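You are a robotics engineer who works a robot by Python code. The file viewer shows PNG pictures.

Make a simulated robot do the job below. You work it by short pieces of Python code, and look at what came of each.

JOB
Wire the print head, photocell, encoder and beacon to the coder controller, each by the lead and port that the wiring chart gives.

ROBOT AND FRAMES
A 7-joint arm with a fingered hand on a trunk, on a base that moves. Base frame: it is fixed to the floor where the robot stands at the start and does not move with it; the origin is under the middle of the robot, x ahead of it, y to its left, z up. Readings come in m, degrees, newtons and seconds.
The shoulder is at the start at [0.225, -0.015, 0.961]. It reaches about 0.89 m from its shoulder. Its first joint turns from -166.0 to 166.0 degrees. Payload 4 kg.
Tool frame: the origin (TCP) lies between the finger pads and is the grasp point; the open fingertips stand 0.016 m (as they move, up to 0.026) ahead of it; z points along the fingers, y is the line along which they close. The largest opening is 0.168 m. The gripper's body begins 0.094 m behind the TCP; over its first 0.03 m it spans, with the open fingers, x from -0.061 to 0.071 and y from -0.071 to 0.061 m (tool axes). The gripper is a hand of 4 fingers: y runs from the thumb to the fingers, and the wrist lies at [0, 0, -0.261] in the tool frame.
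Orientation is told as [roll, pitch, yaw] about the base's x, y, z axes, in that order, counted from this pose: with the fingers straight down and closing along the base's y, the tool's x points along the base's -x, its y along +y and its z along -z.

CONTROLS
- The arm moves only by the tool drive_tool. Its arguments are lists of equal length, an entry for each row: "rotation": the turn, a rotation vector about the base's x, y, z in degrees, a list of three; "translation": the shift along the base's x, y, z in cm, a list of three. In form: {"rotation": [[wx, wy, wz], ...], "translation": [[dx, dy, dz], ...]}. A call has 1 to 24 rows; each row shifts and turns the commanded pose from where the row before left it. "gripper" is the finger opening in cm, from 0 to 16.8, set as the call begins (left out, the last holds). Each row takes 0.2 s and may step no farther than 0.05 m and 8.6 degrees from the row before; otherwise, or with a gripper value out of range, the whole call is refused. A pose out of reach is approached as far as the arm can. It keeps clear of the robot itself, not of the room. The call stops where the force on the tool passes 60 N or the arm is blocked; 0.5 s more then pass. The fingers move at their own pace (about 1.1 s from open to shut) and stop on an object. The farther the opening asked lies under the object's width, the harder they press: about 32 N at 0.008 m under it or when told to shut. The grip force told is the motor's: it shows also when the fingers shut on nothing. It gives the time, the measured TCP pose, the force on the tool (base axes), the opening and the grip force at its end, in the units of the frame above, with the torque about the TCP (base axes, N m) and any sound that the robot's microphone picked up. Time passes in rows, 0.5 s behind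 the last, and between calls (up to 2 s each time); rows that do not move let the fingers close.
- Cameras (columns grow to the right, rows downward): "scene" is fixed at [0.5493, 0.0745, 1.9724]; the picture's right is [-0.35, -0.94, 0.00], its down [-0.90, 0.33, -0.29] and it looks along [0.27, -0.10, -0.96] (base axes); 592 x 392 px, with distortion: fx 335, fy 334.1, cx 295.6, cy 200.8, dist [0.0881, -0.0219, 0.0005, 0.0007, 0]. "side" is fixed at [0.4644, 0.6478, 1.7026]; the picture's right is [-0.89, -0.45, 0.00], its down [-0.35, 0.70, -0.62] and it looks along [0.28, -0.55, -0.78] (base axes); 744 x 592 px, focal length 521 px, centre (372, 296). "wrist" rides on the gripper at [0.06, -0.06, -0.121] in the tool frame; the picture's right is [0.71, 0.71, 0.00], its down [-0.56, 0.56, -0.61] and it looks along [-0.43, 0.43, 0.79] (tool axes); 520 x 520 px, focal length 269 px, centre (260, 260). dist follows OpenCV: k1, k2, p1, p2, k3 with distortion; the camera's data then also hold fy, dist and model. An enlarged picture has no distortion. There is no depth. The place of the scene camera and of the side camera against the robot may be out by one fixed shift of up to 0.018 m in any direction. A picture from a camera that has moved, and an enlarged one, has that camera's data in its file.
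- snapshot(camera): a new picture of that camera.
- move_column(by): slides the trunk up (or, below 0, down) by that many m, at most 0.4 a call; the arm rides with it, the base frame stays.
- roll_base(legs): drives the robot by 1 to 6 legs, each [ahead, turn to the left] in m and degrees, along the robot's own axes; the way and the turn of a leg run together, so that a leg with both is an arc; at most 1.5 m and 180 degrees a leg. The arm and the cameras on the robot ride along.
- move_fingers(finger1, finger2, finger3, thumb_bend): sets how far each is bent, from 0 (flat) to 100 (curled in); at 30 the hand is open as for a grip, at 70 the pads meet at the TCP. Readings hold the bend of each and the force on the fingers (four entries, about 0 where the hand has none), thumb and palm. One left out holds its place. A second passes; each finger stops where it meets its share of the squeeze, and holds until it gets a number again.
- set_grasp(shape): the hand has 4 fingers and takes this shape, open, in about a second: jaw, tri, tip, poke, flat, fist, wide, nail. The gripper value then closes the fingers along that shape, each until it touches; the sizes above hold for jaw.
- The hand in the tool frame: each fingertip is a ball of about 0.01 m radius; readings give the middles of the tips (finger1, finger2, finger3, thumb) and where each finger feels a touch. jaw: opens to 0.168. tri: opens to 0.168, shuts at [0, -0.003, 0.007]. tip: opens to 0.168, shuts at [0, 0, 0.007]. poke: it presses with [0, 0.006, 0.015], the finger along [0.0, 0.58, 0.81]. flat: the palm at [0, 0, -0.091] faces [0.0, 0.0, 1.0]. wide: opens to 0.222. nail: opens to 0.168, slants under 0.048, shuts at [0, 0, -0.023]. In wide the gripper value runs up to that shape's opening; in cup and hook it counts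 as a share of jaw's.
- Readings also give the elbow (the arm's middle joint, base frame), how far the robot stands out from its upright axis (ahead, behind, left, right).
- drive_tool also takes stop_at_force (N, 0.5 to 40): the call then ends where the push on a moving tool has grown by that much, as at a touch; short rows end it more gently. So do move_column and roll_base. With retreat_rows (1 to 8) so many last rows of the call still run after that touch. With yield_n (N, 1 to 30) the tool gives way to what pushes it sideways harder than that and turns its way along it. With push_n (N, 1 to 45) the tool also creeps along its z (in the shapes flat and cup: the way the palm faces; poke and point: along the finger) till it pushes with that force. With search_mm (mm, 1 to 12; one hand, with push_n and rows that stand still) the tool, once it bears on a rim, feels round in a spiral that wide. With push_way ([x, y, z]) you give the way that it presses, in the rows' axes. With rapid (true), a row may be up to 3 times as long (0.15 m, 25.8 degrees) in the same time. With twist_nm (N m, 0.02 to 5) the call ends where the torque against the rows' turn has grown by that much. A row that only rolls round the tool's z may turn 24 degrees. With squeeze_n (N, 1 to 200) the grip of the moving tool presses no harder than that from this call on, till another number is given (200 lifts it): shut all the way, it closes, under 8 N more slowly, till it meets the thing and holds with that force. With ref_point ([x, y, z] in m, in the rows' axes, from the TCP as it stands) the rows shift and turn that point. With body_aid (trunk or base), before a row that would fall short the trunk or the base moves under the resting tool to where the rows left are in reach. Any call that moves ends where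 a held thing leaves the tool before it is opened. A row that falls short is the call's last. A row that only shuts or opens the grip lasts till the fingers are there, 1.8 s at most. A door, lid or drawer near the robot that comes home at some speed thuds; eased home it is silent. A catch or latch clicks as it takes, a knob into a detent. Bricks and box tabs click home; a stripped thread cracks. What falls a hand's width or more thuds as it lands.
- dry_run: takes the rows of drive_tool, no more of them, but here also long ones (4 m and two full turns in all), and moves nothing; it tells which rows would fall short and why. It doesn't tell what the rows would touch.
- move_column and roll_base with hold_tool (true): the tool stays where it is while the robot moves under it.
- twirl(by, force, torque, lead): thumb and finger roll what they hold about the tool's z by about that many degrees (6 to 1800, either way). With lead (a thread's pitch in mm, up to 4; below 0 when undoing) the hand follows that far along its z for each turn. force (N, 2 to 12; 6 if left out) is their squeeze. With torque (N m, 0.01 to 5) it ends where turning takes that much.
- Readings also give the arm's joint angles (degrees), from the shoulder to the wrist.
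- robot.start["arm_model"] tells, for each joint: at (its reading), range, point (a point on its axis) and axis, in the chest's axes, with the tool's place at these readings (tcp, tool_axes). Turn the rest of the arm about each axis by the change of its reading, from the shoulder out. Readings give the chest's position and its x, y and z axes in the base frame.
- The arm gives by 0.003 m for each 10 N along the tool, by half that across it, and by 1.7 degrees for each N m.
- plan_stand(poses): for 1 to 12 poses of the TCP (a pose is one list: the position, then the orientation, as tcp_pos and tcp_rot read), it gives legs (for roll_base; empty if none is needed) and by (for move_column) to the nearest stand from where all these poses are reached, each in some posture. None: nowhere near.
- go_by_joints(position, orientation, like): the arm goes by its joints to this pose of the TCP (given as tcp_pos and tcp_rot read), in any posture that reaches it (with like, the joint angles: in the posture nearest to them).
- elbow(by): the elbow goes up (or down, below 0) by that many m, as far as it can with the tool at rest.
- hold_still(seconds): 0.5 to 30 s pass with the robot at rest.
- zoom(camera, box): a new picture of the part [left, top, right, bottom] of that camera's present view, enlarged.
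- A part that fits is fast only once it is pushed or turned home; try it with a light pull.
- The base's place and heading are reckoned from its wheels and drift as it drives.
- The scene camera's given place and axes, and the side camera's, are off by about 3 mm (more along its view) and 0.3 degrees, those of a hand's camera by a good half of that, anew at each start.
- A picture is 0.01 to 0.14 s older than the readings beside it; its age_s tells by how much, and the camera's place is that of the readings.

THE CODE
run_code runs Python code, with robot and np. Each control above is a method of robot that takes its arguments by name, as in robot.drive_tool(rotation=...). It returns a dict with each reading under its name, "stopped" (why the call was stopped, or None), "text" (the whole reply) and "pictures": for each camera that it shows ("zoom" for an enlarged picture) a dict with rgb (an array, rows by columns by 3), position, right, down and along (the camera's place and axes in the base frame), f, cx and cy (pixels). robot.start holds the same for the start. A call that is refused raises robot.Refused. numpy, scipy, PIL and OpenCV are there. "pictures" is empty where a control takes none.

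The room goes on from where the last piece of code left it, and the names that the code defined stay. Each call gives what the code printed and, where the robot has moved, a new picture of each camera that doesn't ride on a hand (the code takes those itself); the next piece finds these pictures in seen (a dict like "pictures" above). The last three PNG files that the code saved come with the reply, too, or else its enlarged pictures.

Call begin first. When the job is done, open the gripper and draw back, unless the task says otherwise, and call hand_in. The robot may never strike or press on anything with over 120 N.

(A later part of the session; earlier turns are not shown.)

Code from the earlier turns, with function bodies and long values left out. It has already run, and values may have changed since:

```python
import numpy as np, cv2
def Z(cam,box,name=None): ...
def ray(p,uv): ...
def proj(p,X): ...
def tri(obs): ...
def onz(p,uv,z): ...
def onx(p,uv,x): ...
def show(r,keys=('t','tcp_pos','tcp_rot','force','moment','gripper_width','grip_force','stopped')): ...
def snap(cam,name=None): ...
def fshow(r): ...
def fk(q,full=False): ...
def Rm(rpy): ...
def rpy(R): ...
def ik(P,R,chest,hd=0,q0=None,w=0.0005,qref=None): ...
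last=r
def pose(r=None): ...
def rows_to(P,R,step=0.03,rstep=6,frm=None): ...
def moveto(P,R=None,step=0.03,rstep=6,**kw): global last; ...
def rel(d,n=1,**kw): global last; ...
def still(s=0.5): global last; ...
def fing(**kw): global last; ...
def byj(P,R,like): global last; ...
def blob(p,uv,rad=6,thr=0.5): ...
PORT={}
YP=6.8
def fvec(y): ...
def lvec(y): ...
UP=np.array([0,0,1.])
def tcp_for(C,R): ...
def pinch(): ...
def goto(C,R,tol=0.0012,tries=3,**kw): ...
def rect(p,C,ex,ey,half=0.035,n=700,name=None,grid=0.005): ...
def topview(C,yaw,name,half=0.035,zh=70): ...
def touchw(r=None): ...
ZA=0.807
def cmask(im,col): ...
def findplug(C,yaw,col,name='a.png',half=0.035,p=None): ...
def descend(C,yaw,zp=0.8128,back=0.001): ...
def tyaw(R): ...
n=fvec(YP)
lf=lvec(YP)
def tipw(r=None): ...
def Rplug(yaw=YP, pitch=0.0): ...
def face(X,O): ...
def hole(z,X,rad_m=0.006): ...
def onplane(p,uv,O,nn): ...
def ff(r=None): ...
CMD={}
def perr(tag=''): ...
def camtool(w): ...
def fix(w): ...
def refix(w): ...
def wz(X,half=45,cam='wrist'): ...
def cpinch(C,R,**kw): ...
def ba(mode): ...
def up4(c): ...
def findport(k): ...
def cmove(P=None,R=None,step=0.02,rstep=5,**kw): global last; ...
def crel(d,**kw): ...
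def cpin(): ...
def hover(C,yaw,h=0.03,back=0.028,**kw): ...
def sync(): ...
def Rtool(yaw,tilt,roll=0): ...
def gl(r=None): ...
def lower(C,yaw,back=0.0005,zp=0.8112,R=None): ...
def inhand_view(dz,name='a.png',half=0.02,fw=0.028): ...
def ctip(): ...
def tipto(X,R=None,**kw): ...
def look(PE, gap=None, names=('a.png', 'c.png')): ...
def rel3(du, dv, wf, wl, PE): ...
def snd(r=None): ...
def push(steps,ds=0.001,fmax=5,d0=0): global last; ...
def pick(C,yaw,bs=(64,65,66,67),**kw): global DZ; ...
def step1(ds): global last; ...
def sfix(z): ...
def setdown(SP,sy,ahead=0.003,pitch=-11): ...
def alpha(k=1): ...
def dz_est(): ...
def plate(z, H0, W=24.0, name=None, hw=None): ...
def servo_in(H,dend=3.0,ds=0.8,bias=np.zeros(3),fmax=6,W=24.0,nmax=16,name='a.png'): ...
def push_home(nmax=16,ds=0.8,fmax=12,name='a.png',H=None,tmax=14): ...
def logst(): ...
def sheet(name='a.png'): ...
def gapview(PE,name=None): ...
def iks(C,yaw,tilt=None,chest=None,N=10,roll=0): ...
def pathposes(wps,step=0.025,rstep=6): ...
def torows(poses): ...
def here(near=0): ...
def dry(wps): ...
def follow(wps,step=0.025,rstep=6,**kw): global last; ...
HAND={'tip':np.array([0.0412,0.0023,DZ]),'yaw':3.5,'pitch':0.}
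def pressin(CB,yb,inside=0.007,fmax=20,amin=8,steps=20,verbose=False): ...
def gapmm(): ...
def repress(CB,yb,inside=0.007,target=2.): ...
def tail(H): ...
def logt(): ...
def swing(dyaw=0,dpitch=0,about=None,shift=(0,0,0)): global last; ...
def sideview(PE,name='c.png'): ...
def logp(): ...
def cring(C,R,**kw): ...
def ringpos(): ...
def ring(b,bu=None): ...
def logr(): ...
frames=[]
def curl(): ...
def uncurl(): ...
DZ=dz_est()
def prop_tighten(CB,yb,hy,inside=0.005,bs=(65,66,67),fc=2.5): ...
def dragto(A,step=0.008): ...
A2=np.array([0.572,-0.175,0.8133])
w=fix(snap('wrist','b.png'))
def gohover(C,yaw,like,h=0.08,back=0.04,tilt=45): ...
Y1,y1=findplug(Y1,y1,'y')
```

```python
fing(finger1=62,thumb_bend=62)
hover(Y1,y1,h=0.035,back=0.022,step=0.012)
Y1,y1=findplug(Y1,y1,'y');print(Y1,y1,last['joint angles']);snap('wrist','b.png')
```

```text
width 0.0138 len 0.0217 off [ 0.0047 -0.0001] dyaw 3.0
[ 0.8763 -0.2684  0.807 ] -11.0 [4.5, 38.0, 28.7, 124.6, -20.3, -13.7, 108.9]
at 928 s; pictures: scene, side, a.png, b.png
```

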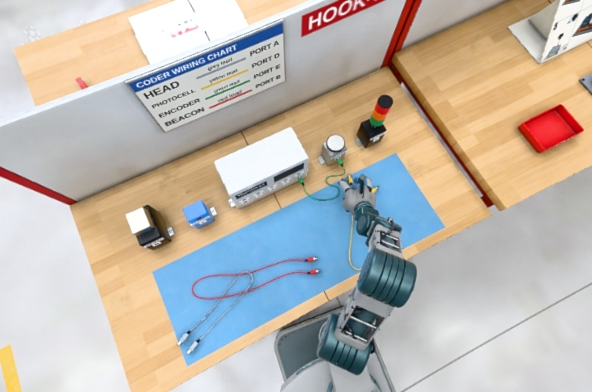

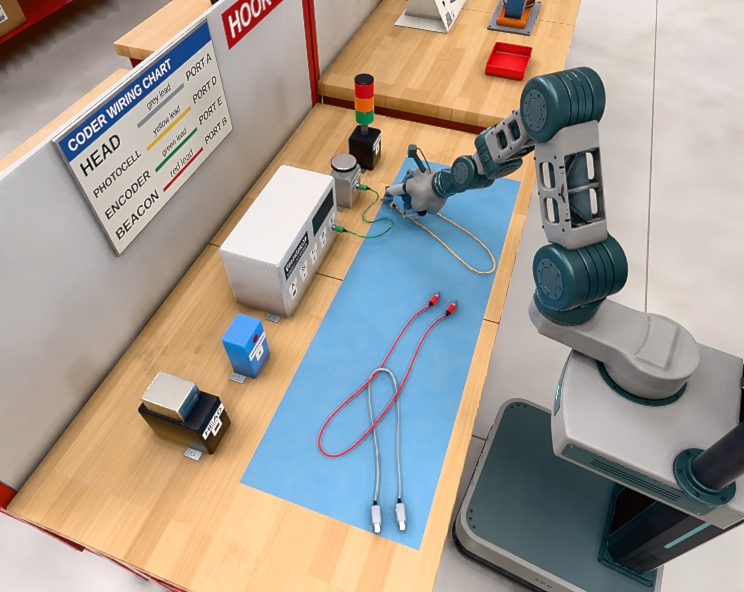

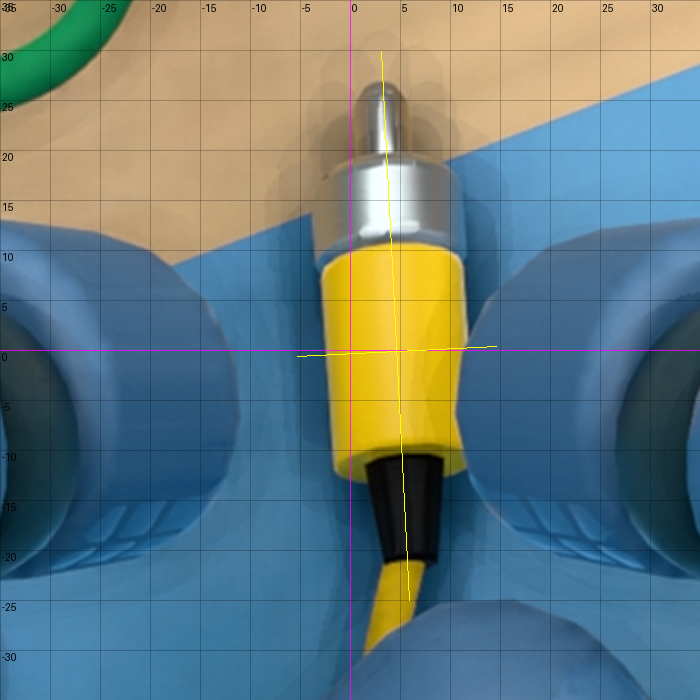

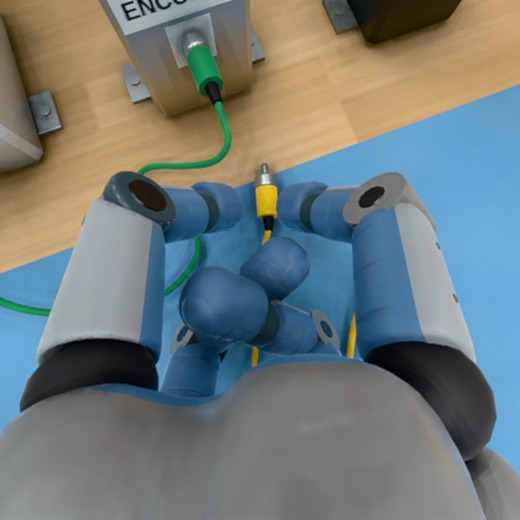

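```python
lower(Y1,y1,back=-0.002,zp=0.8112)
for b in (64,65,66):
    fing(finger1=b,thumb_bend=b);gl()
for i in range(7):
    step1(np.array([0,0,-0.0007]));gl()
    if last['stopped'] or last['mean force'][2]>13: break
Z('wrist',[217,150,303,236],'a.png')
```

```text
offset [ 0.5  0.4 -1.5] [0.4 0.8 0.5]
bend [62.0, 62.0] f1 [26.6  7.3] th [-25.9   7.2] F [0.1, 0.1, 0.0, 0.0, 0.1, 0.0] zw 0.8150 0.8145 W [ 0.7 -0.6 -0.4]
bend [64.0, 64.0] f1 [22.3  6.9] th [-22.6   7.1] F [0.0, 0.1, 0.1, 0.1, 0.0, 0.0] zw 0.8133 0.8131 W [ 1.1  0.  -0.9]
bend [65.0, 65.0] f1 [20.   7.2] th [-19.7   6.8] F [3.4, 0.0, 0.0, 0.1, 3.3, 0.1] zw 0.8115 0.8113 | t0 [-0.4  6.8 -0.8] | t3 [ 0.8 -8.6 -1. ] W [ 1.7 -0.2  0.3]
bend [64.0, 65.0] f1 [21.6  8. ] th [-18.9   6.1] F [1.5, 0.0, 0.0, 0.1, 1.6, 0.0] zw 0.8116 0.8115 | t0 [-1.4  7.8 -1.4] | t3 [ 1.4 -7.5 -1.4] W [0.  0.3 1.2]
bend [65.0, 65.0] f1 [18.1  8.7] th [-20.1   6.9] F [7.0, 0.1, 0.0, 0.1, 5.0, 0.0] zw 0.8112 0.8131 | t0 [ 0.5  6.1 -1.3] | t3 [-0.1 -6.9 -2.3] W [ 0.9 -0.3  3.6]
bend [65.0, 65.0] f1 [18.1  8.7] th [-20.1   6.9] F [7.1, 0.0, 0.0, 0.0, 5.2, 0.1] zw 0.8110 0.8131 | t0 [-0.   7.  -0.9] | t3 [-0.3 -6.4 -1.9] W [ 1.  -1.1  3.9]
bend [65.0, 65.0] f1 [19.1  8.4] th [-20.1   6.9] F [6.7, 0.0, 0.0, 0.0, 5.0, 0.1] zw 0.8112 0.8129 | t0 [ 0.7  8.  -1.2] | t3 [-0.2 -7.1 -1.9] W [ 1.9 -1.6  4.1]
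stopped in row 4: the held thing left the tool; the commanded pose is now the measured one
bend [65.0, 63.0] f1 [19.1  8.4] th [-19.2   3.9] F [7.7, 0.1, 0.0, 0.0, 7.6, 0.1] zw 0.8106 0.8138 | t0 [-1.   6.3 -2.1] | t3 [ 3.3 -6.2 -4. ] W [ 0.1 -0.3 -0.5]
at 941 s; pictures: scene, side, a.png
```

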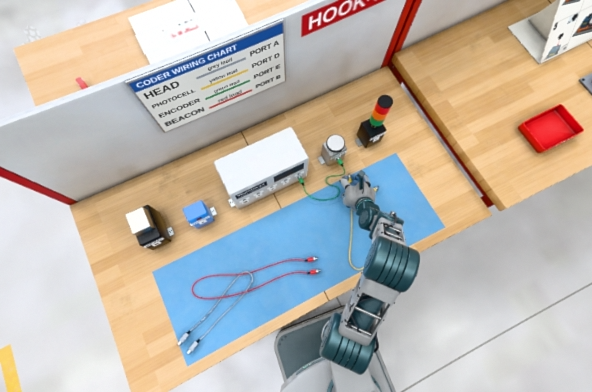

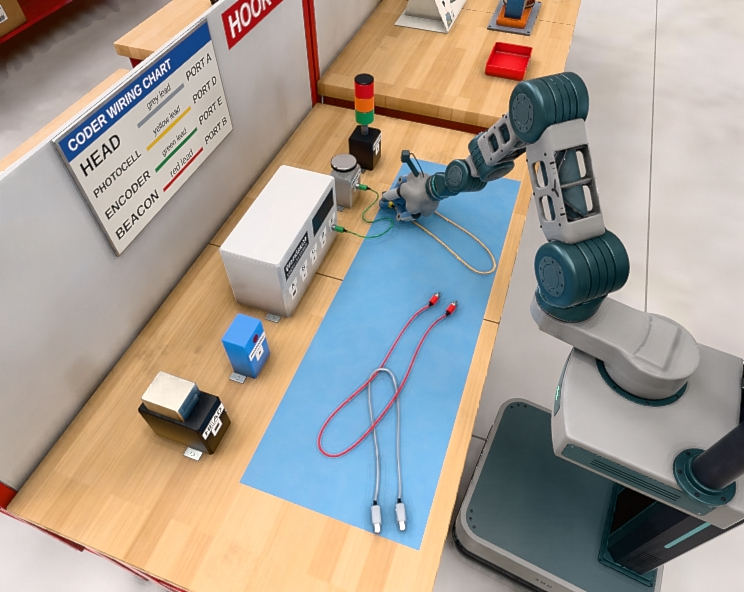

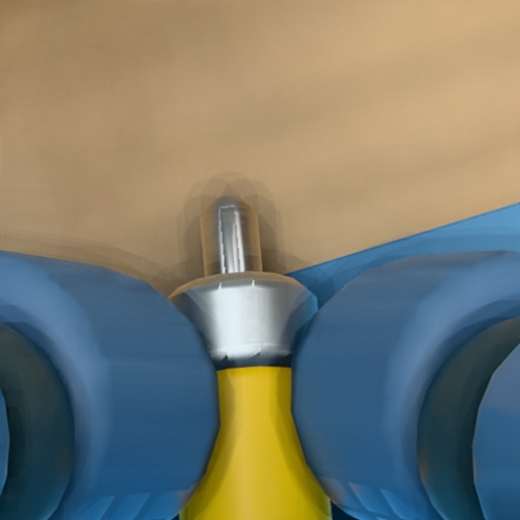

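```python
fing(finger1=62,thumb_bend=62);crel([0,0,0.012],step=0.004);sync()
hover(Y1,y1,h=0.035,back=0.022,step=0.012)
Y1,y1=findplug(Y1,y1,'y');print(Y1,y1)
lower(Y1,y1,back=-0.001,zp=0.8110)
for b in (64,65):
    fing(finger1=b,thumb_bend=b);gl()
for i in range(3):
    crel([0,0,0.004],step=0.002);gl()
inhand_view(0.002,'b.png');Z('side',[360,170,420,218],'c.png')
```

```text
width 0.0138 len 0.0216 off [-0.0005 -0.0008] dyaw -1.2
[ 0.8757 -0.2677  0.807 ] -12.25
offset [ 0.2 -0.7  0. ] [0.4 0.7 0.6]
bend [62.0, 62.0] f1 [26.3  7.5] th [-27.2   7.8] F [0.1, 0.0, 0.0, 0.1, 0.0, 0.1] zw 0.8140 0.8147 W [ 0.4 -0.6 -0.2]
bend [64.0, 64.0] f1 [21.8  6.5] th [-22.    6.4] F [0.0, 0.0, 0.1, 0.1, 0.2, 0.0] zw 0.8128 0.8129 W [-0.3 -0.2 -1.2]
bend [65.0, 65.0] f1 [20.   5.3] th [-19.    6.3] F [3.2, 0.1, 0.0, 0.1, 3.2, 0.0] zw 0.8130 0.8118 | t0 [ 0.8  8.1 -4.1] | t3 [ 0.2 -7.5 -2.2] W [ 0.6 -0.1  1.2]
bend [65.0, 65.0] f1 [20.   5.3] th [-19.    6.3] F [3.2, 0.0, 0.0, 0.1, 3.2, 0.0] zw 0.8159 0.8147 | t0 [-0.   7.6 -3.7] | t3 [ 0.6 -8.  -1.9] W [-0.1 -0.4 -0.5]
bend [65.0, 65.0] f1 [20.   5.3] th [-19.    6.3] F [3.1, 0.0, 0.0, 0.0, 3.2, 0.0] zw 0.8197 0.8185 | t0 [-0.1  8.3 -2.5] | t3 [ 1.1 -7.3 -1.4] W [-0.3 -0.1 -1.4]
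bend [65.0, 65.0] f1 [20.   5.3] th [-19.    6.3] F [3.1, 0.0, 0.0, 0.0, 3.1, 0.0] zw 0.8229 0.8217 | t0 [ 0.4  6.9 -3.7] | t3 [ 0.1 -6.6 -1.8] W [-0.2  0.7 -0.6]
at 955 s; pictures: scene, side, a.png, b.png, c.png
```

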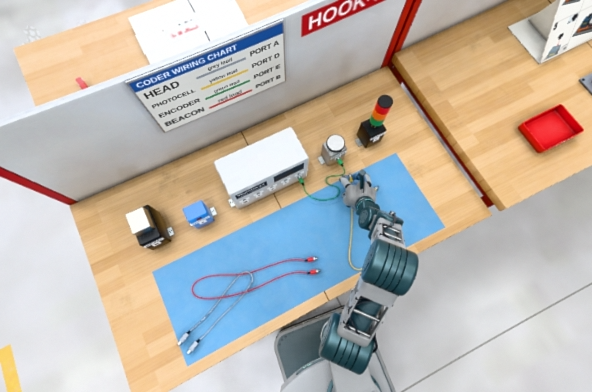

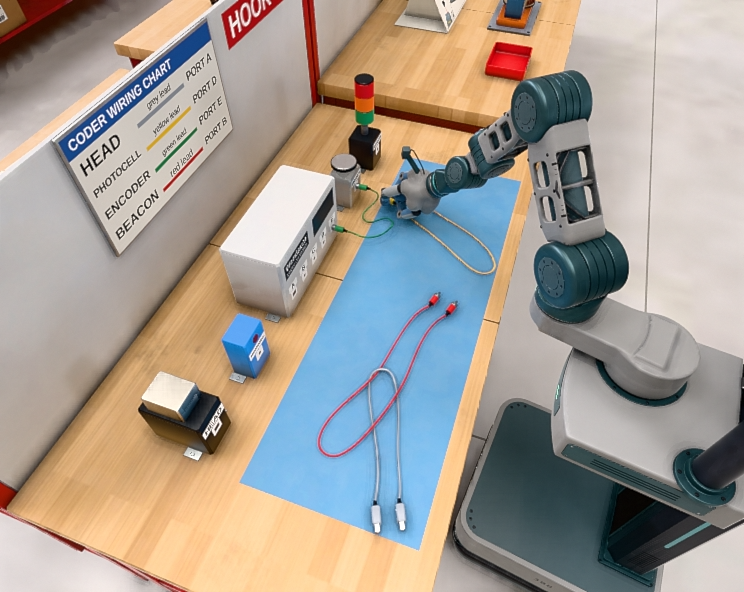

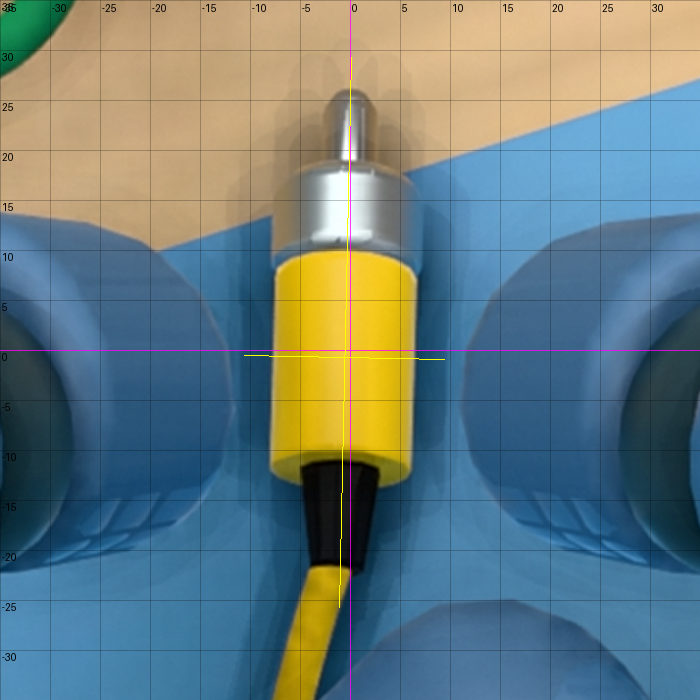

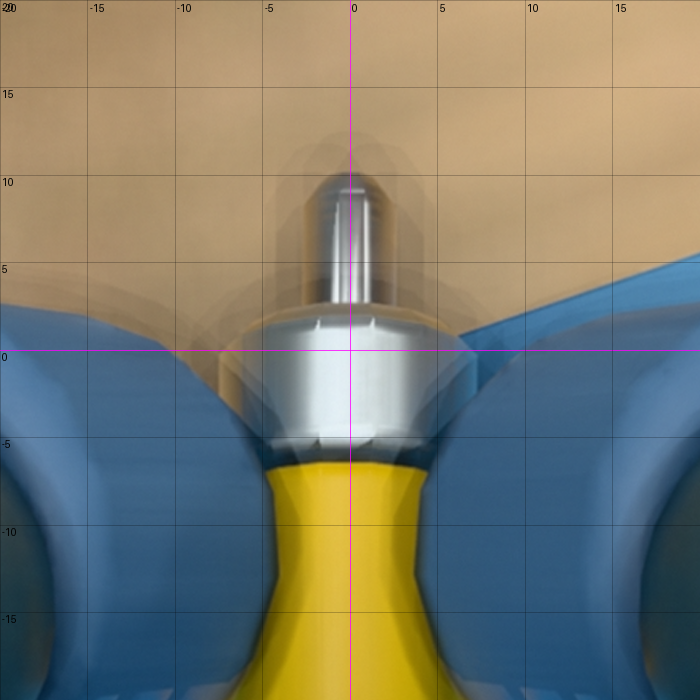

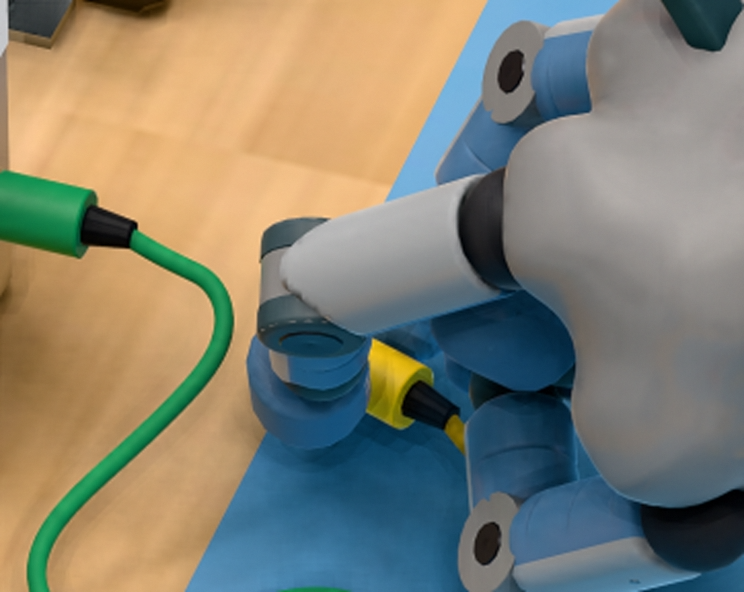

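```python
PE=np.array([*PORT['D'][:2],0.85])
h=here()
ok=follow([h,(np.array([0.855,-0.26,0.85]),-10,45)],step=0.006,rstep=2);gl()
if ok: ok=follow([here(),(np.array([0.835,-0.16,0.862]),-2,45)],step=0.008,rstep=2);gl()
if ok: ok=follow([here(),(PE-0.068*n+[0,0,0.006],YP,45)],step=0.008,rstep=2);gl()
if ok: DZ=dz_est();print(DZ);inhand_view(DZ,'a.png');snap('wrist','b.png');zs=sideview(PE-0.02*n)
```

```text
[7.4, 37.7, 27.7, 124.5, -24.5, -10.7, 103.8]
bend [65.0, 65.0] f1 [20.   5.3] th [-19.    6.3] F [2.9, 0.0, 0.1, 0.0, 3.1, 0.0] zw 0.8504 0.8492 | t0 [ 0.4  7.7 -3.3] | t3 [ 0.  -7.6 -1.5] W [ 0.5  0.3 -0.1]
[2.0, 38.2, 18.8, 137.5, -26.6, -13.3, 99.3]
bend [65.0, 65.0] f1 [20.   5.3] th [-19.    6.3] F [3.0, 0.0, 0.0, 0.0, 3.1, 0.0] zw 0.8604 0.8590 | t0 [ 0.9  7.8 -4.1] | t3 [-0.  -7.2 -1.6] W [ 0.3 -1.   0.1]
[-7.5, 34.1, 20.4, 136.4, -24.0, -15.3, 103.0]
bend [65.0, 65.0] f1 [20.   5.3] th [-19.    6.3] F [2.9, 0.1, 0.0, 0.0, 3.1, 0.1] zw 0.8547 0.8535 | t0 [-0.4  7.  -4.5] | t3 [ 0.8 -7.4 -2.5] W [-0.1 -0.1 -0.6]
pad mid [ 0.0138 -0.0003  0.0056] alpha 23.1
0.00015952845998887504
at 965 s; pictures: scene, side, a.png, b.png, c.png
```

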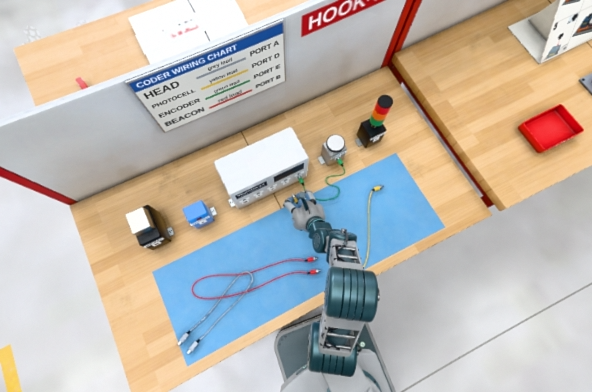

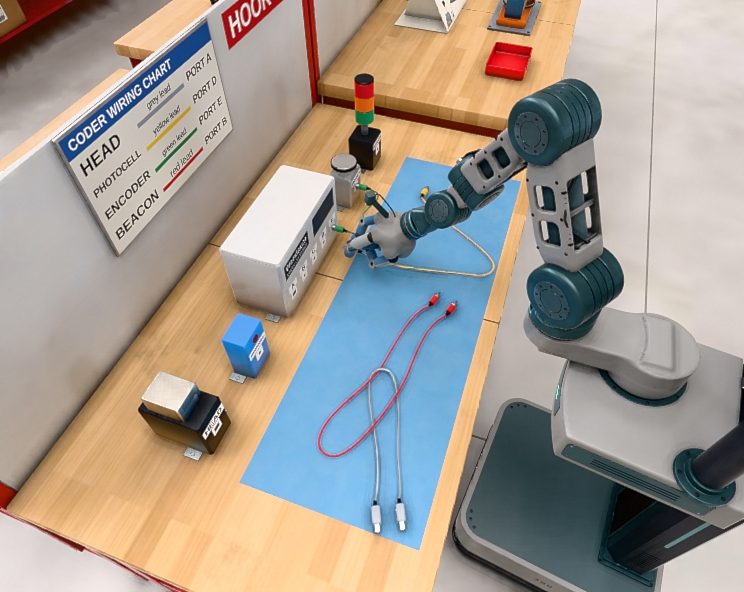

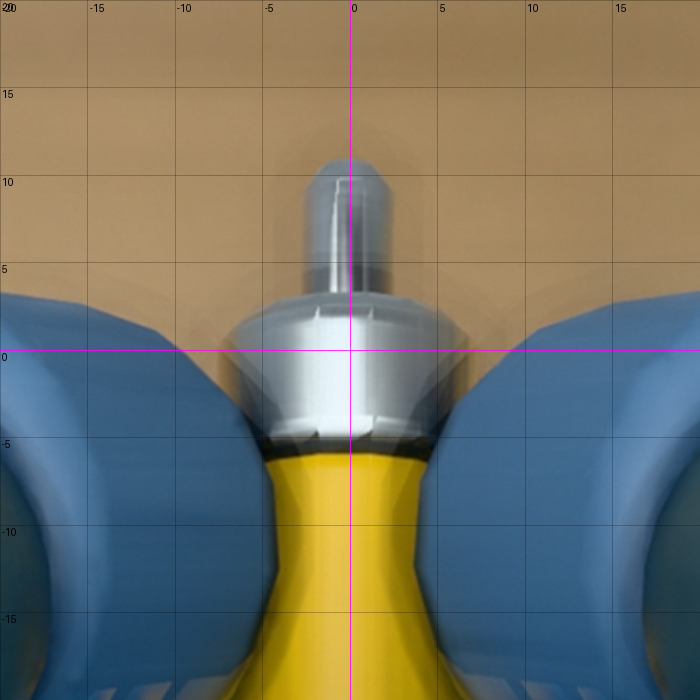

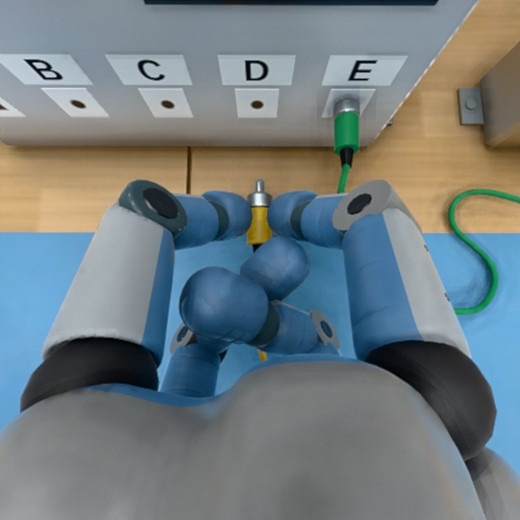

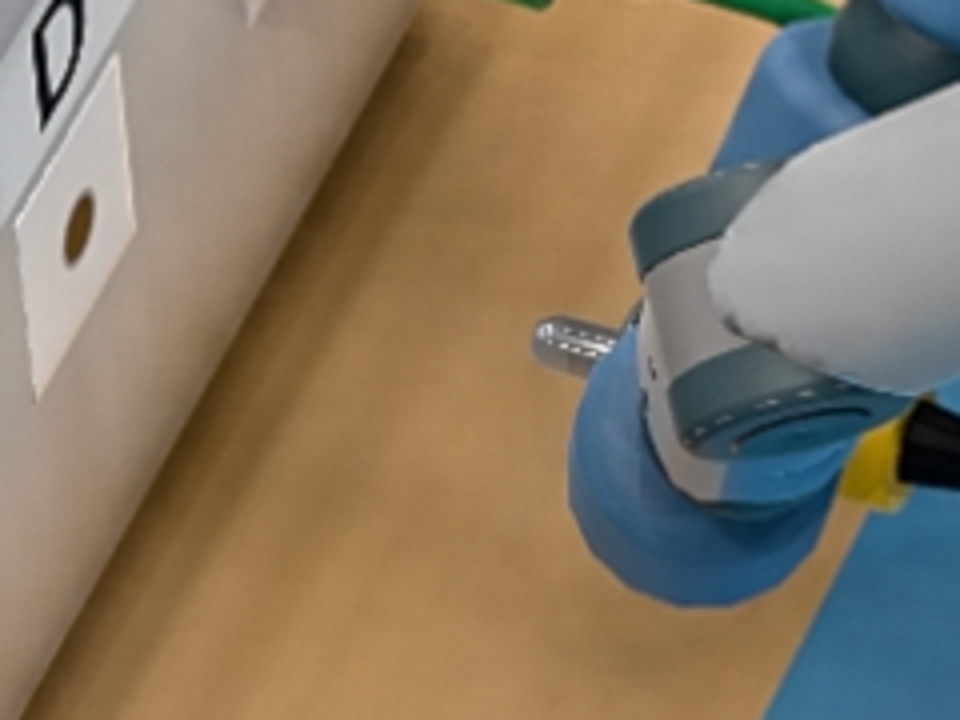

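```python
HAND.update(tip=np.array([0.0380,0.0001,0.000]),yaw=0.,pitch=0.)
tipto(PE-0.02*n,step=0.005);tipto(PE-0.006*n,step=0.003);gl();perr()
L=look(PE)
H=plate(L['z'],onz(L['z'],hole(L['z'],PE),0.85),name='b.png');print('H-PE',face(H,PE),'tip-H',face(ctip(),H))
```

```text
bend [65.0, 65.0] f1 [20.   5.3] th [-19.    6.3] F [2.9, 0.0, 0.1, 0.0, 3.0, 0.0] zw 0.8548 0.8536 | t0 [-0.3  7.  -3.4] | t3 [ 0.7 -7.6 -2.4] W [0.6 0.3 0.7]
 err [-0.4 -0.6 -1.4] rot [-0.1 -0.1  0.2]
wrist: hole seen on tip plane, from tip [7.6 1.1 0. ]  hole at z=.85 from port [1.6 1.1 0. ]
side: expected tip-hole (px in crop) [89. 24.]  per mm n,l,z [array([-14.7,  -4. ]), array([-6.3, 10.9]), array([ -1.1, -11.2])]
H-PE [1.6 1.1 0.6] tip-H [-7.6 -1.1 -0.6]
at 967 s; pictures: scene, side, a.png, c.png, b.png
```

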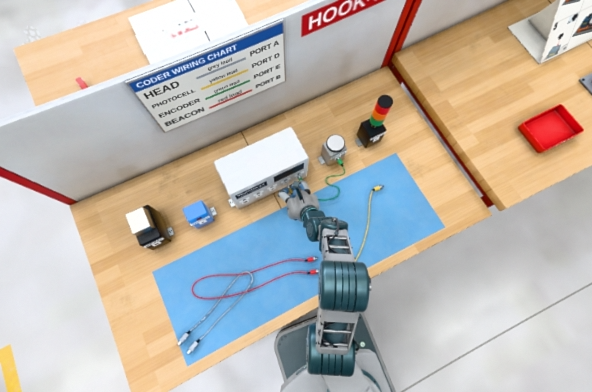

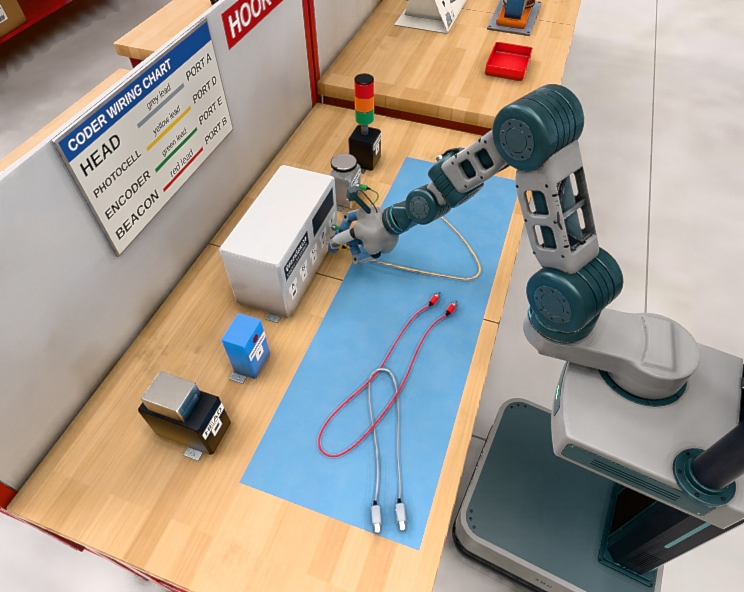

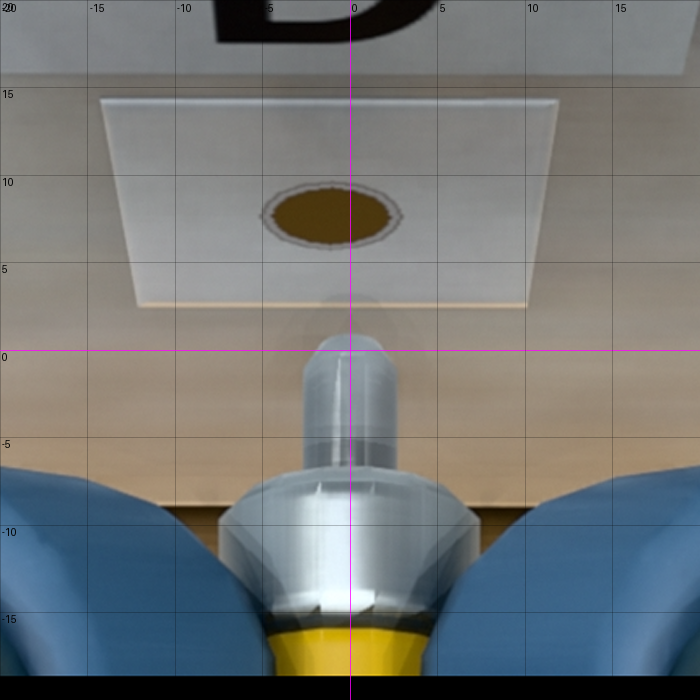

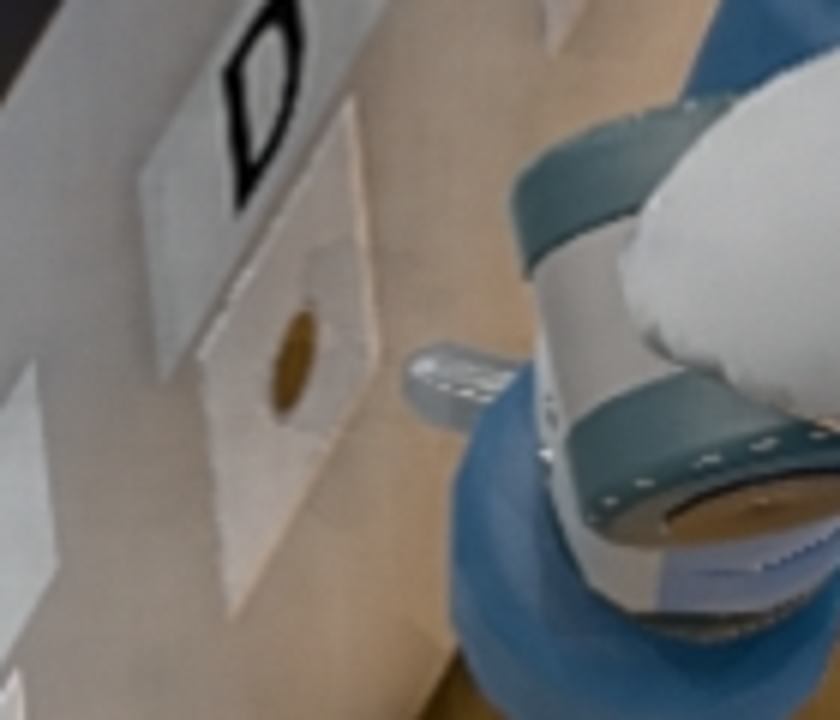

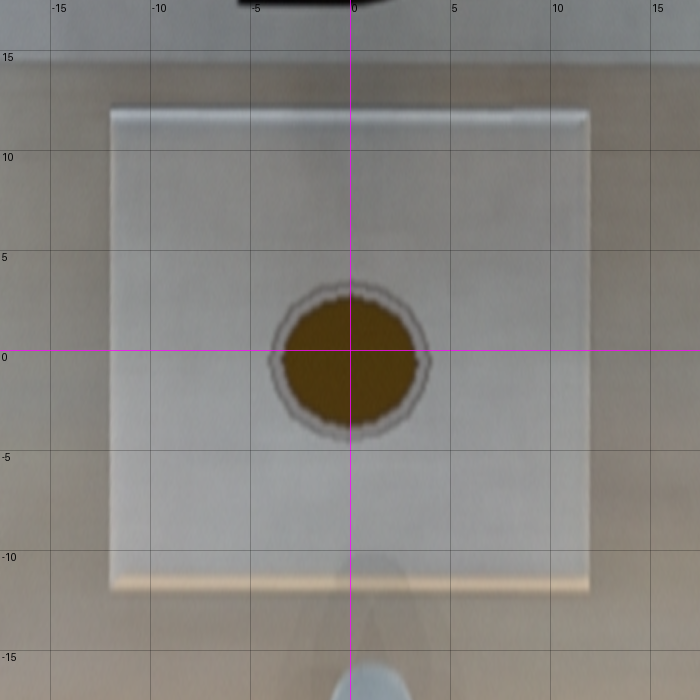

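```python
x=rel3(113,10,-7.6,-1.1,PE)
def servo2(H,bias,dend=0.3,ds=1.0,nmax=16,W=24.,tol=0.45):
    global frames
    frames=[]
    for i in range(nmax):
        z=wz(H,43);frames.append(cv2.resize(z['rgb'],(260,260)))
        H=plate(z,H,W);e=face(ctip(),H)+bias
        F=ff();f=last['finger forces'];print('tip-hole',np.round(e,1),'F',F,'grip',f[0],f[4],'a',alpha(),snd())
        off=np.hypot(e[1],e[2])
        if (e[0]>=dend) or -F[0]>2.5 or min(f[0],f[4])<1.5: break
        fw=min(2.0,max(ds,-e[0]-2.0))
        if -2.0<e[0] and off>tol: fw=0.15
        step1(0.001*(fw*n-0.6*np.clip(e[1],-1.5,1.5)*lf-0.6*np.clip(e[2],-1.5,1.5)*UP))
        if last['stopped']: break
    sheet();return H
bias=np.array([0.2,0,0])+[0,0,0.5*(x[2]-face(ctip(),H)[2])+0.25];print(bias)
H=servo2(H,bias)
```

```text
tip-hole n,l,z [-7.57 -1.11  0.41] res [ 1.3  0.8  1.1 -0. ]
[0.2    0.     0.7554]
tip-hole [-7.4 -1.1  0.2] F [0.6 0.3 0.7] grip 2.9 3.0 a 21.7 []
tip-hole [-4.9 -0.4 -0.1] F [ 0.5  0.2 -0. ] grip 2.9 3.0 a 20.7 []
tip-hole [-2.7  0.  -0. ] F [ 0.2 -0.1 -0.2] grip 2.9 2.9 a 25.6 []
tip-hole [-1.9 -0.5 -0.1] F [-0.2  0.1 -0.1] grip 2.9 3.0 a 21.1 []
tip-hole [-1.9 -0.5 -0.2] F [-0.1 -0.3 -0. ] grip 2.9 3.1 a 21.6 []
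tip-hole [-1.3  0.4  0.6] F [0.3 0.3 0.2] grip 2.9 3.0 a 22.7 []
tip-hole [-1.4  0.4  0.8] F [-0.  -0.1 -0.1] grip 2.8 2.9 a 25.4 []
tip-hole [-0.9 -1.  -0.4] F [ 0.2 -0.3  0.2] grip 2.9 2.9 a 21.2 []
tip-hole [-0.8 -0.9  0.5] F [ 0.1  0.3 -0.2] grip 3.0 2.9 a 22.2 []
tip-hole [-1.2  0.6 -0.6] F [ 0.1 -0.5 -0.1] grip 3.0 2.9 a 19.3 []
tip-hole [-0.3  0.1  0.3] F [-0.2 -0.  -0.1] grip 2.9 3.0 a 23.3 []
tip-hole [-0.2  0.1  0.3] F [ 0.2  0.4 -0.3] grip 2.9 2.9 a 21.7 []
stopped in row 4: the held thing left the tool; the commanded pose is now the measured one
at 978 s; pictures: scene, side, a.png
```

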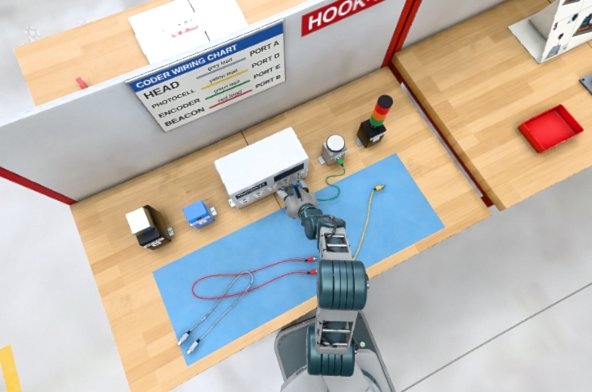

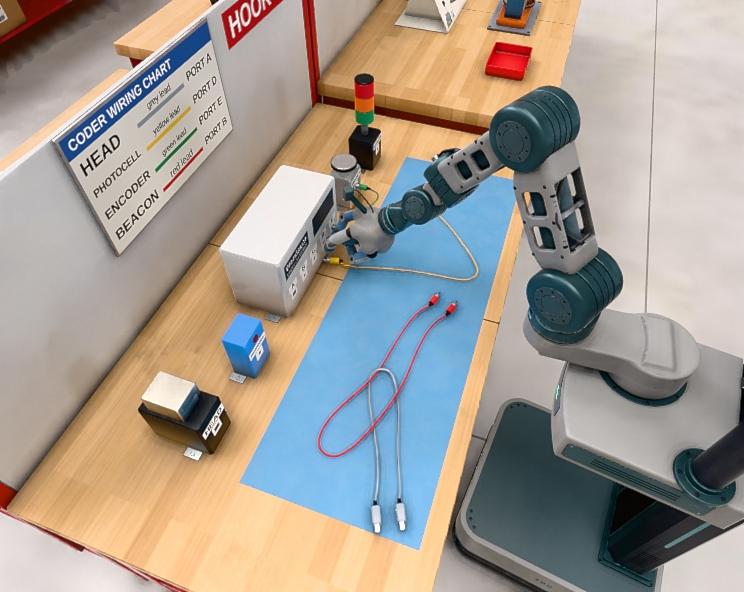

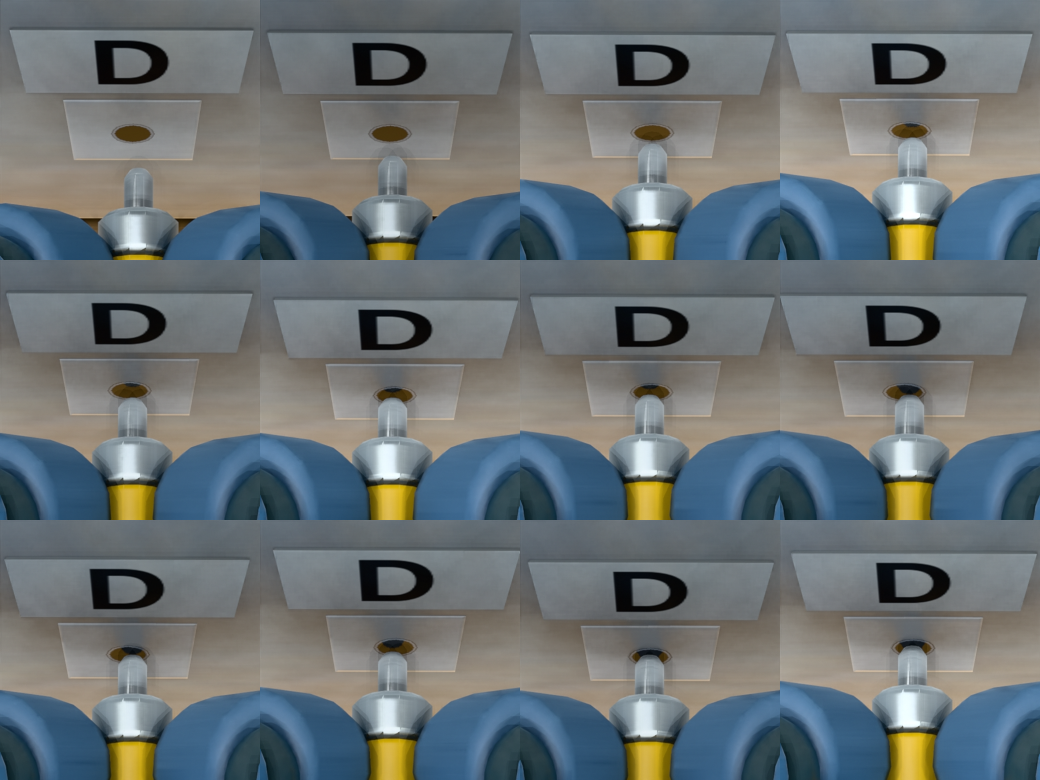

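```python
fing(finger1=62,thumb_bend=62)
crel(-0.03*n+0.005*UP,step=0.008);sync()
C=PE-0.03*n;C[2]=ZA
w=fix(snap('wrist','b.png'));Y1,y1=findplug(C,YP,'y',half=0.05);print(Y1,y1,face(Y1,PE))
```

```text
width 0.0084 len 0.0094 off [0.0147 0.0258] dyaw 43.8
[ 0.9287 -0.0549  0.807 ] 50.55 [ -4.2 -14.7 -43. ]
at 982 s; pictures: scene, side, b.png, a.png
```

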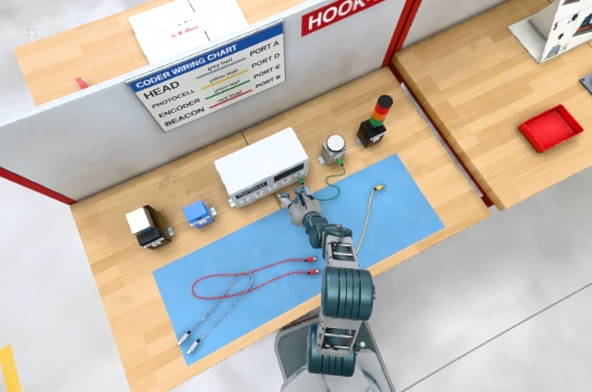

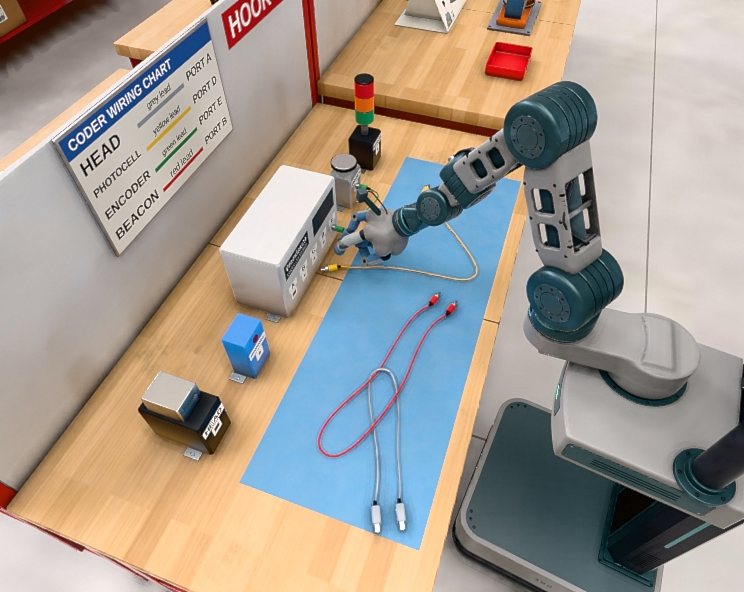

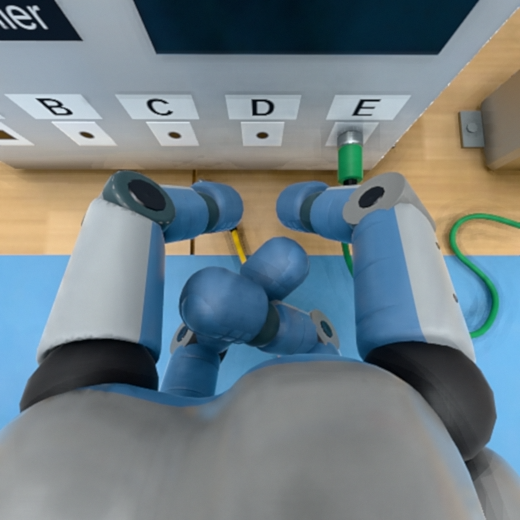

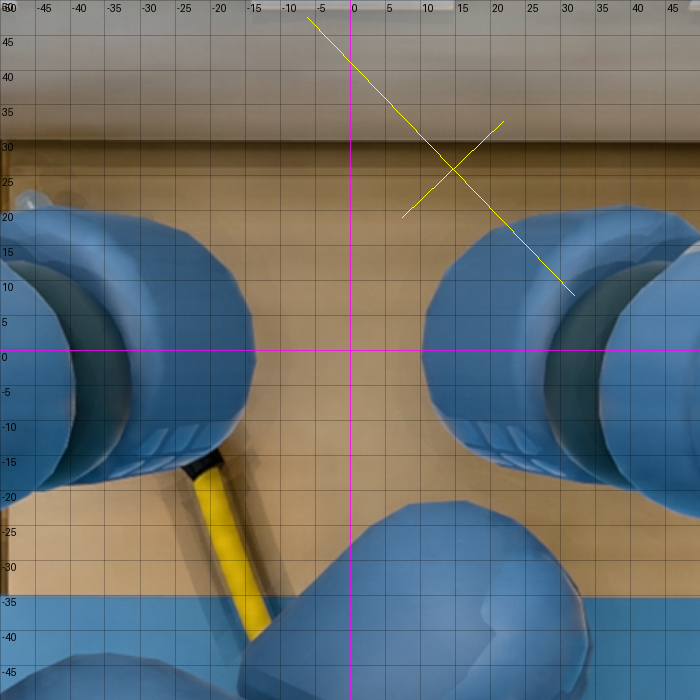

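```python
Y1=C+0.031*lf-0.0015*n;y1=40
PH=np.array([*PORT['pho'][:2],0.85])
follow([here(),(np.array([0.82,0.05,0.93]),YP,45),(PH-0.06*n+0.085*UP,YP,45)]);sync()
w1=fix(snap('wrist','a.png'))
follow([here(),(PH-0.06*n-0.075*lf+0.09*UP,45,45)]);sync()
w2=fix(snap('wrist','b.png'));print(last['joint angles'])
```

```text
[-58.1, 37.5, 12.5, 123.3, 9.6, -0.1, 144.7]
[-24.3, 36.1, 11.7, 125.4, -37.0, 11.4, 95.8]
[-24.3, 36.1, 11.6, 125.4, -37.0, 11.5, 96.0]
at 988 s; pictures: scene, side, a.png, b.png
```

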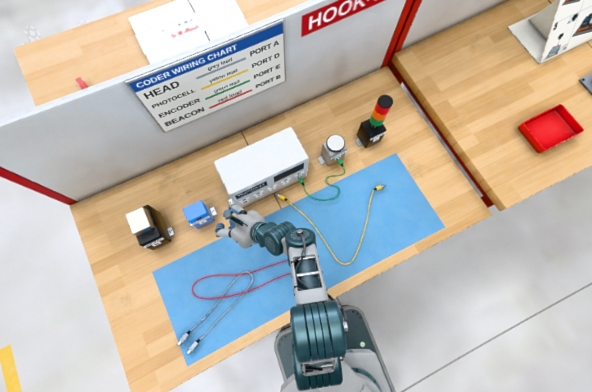

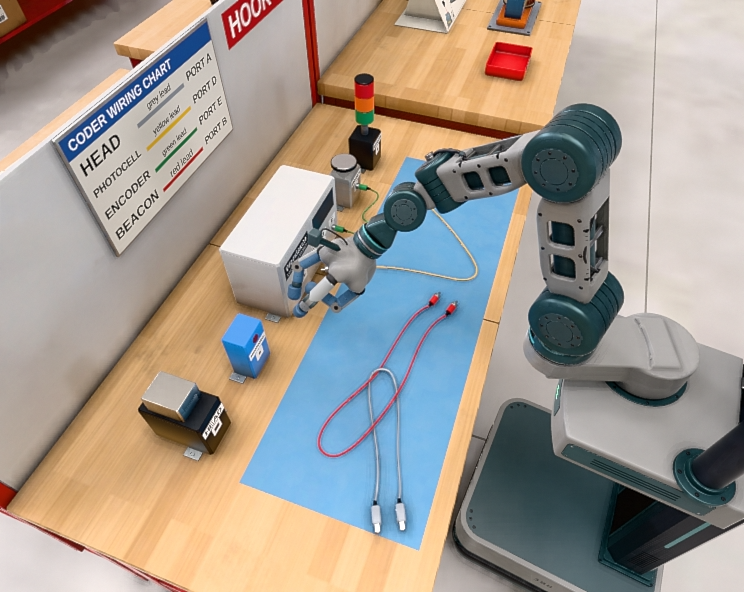

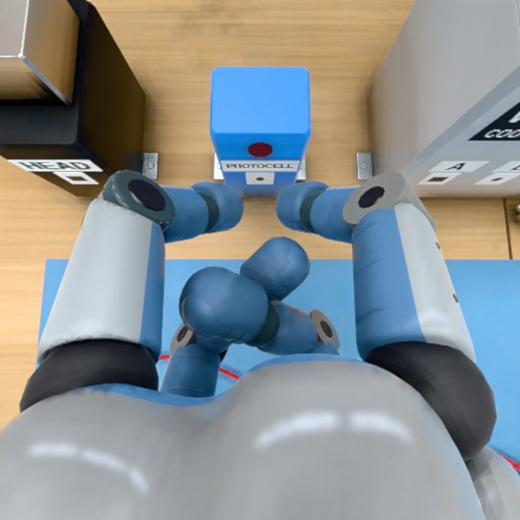

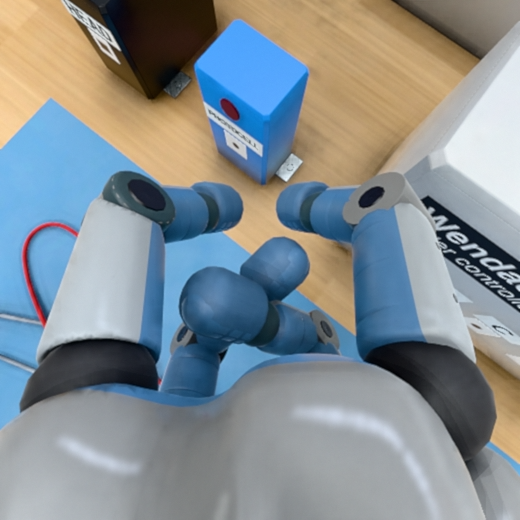

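```python
for nm,a,b in [('BL',(212,67),(238,18)),('BR',(309,68),(309,68)),('FL',(210,132),(194,64)),('FR',(311,133),(266,118))]:
    X,r=tri([(w1,a),(w2,b)]);print(nm,np.round(X,4),face(X,PH),np.round(r*1000,1))
zt=0.91
O=PH+0.025*n;O[2]=zt
i1=rect(w1,O,-lf,n,half=0.05,name='a.png',grid=0.01);i2=rect(w2,O,-lf,n,half=0.05,name='b.png',grid=0.01)
```

```text
BL [0.9408 0.3088 0.9118] [51.  32.4 61.8] [0.2 0.2]
BR [0.9452 0.2441 0.9151] [ 47.7 -32.3  65.1] [0.5 0.5]
FL [0.8931 0.303  0.9137] [ 2.9 32.3 63.7] [0.1 0.1]
FR [0.8983 0.2386 0.9163] [  0.5 -32.3  66.3] [0.1 0.1]
at 988 s; pictures: a.png, b.png
```

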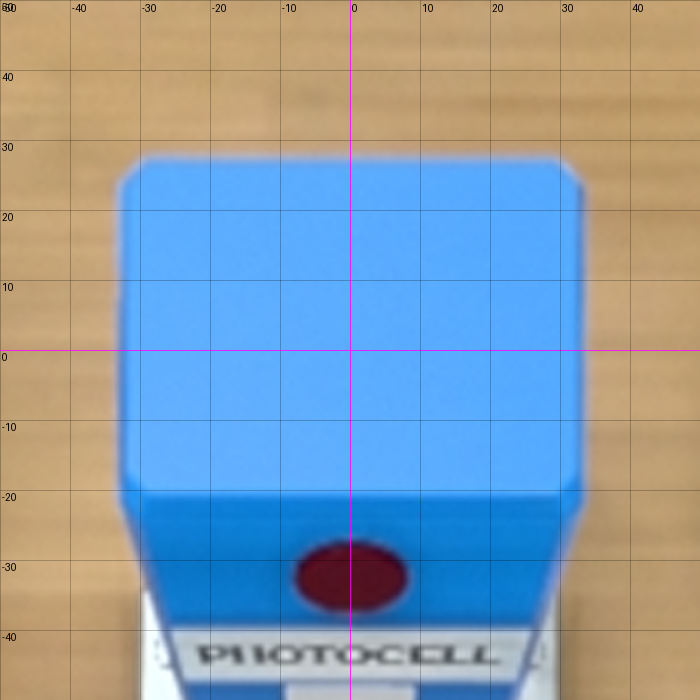

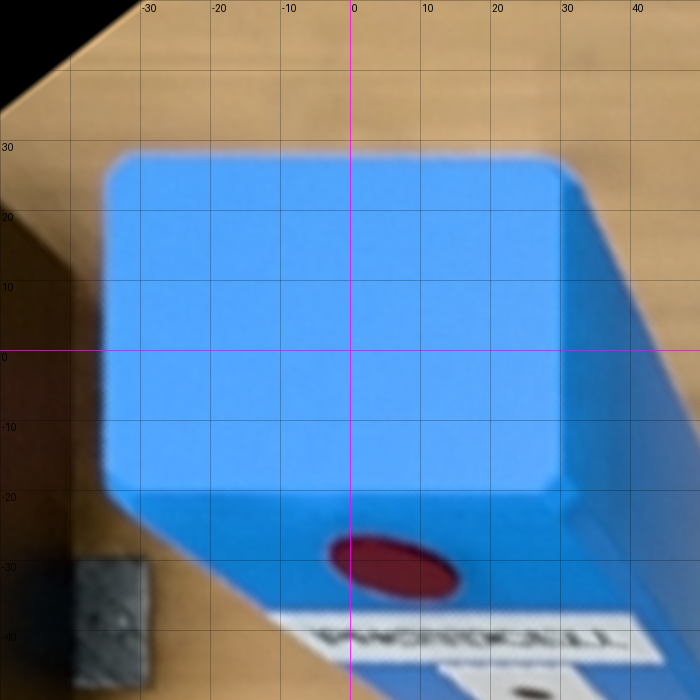

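```python
CP=PH+0.0018*n-0.0323*lf;CP[2]=0.914
follow([here(),(Y1-0.05*fvec(35)+[0,0,0.09],33,45)]);sync()
hover(Y1,34,h=0.035,back=0.025,step=0.012)
Y1,y1=findplug(Y1,38,'y');print(Y1,y1,face(Y1,PORT['C']),last['joint angles']);snap('wrist','b.png')
```

```text
[-3.1, 42.5, 21.6, 123.8, -43.8, 13.2, 81.4]
width 0.0148 len 0.0218 off [0.0016 0.0026] dyaw 3.0
[ 0.8992 -0.0124  0.807 ] 41.0 [-29.1 -20.6 -43. ] [-4.4, 39.7, 33.2, 119.7, -41.8, 5.9, 78.1]
at 993 s; pictures: scene, side, a.png, b.png
```

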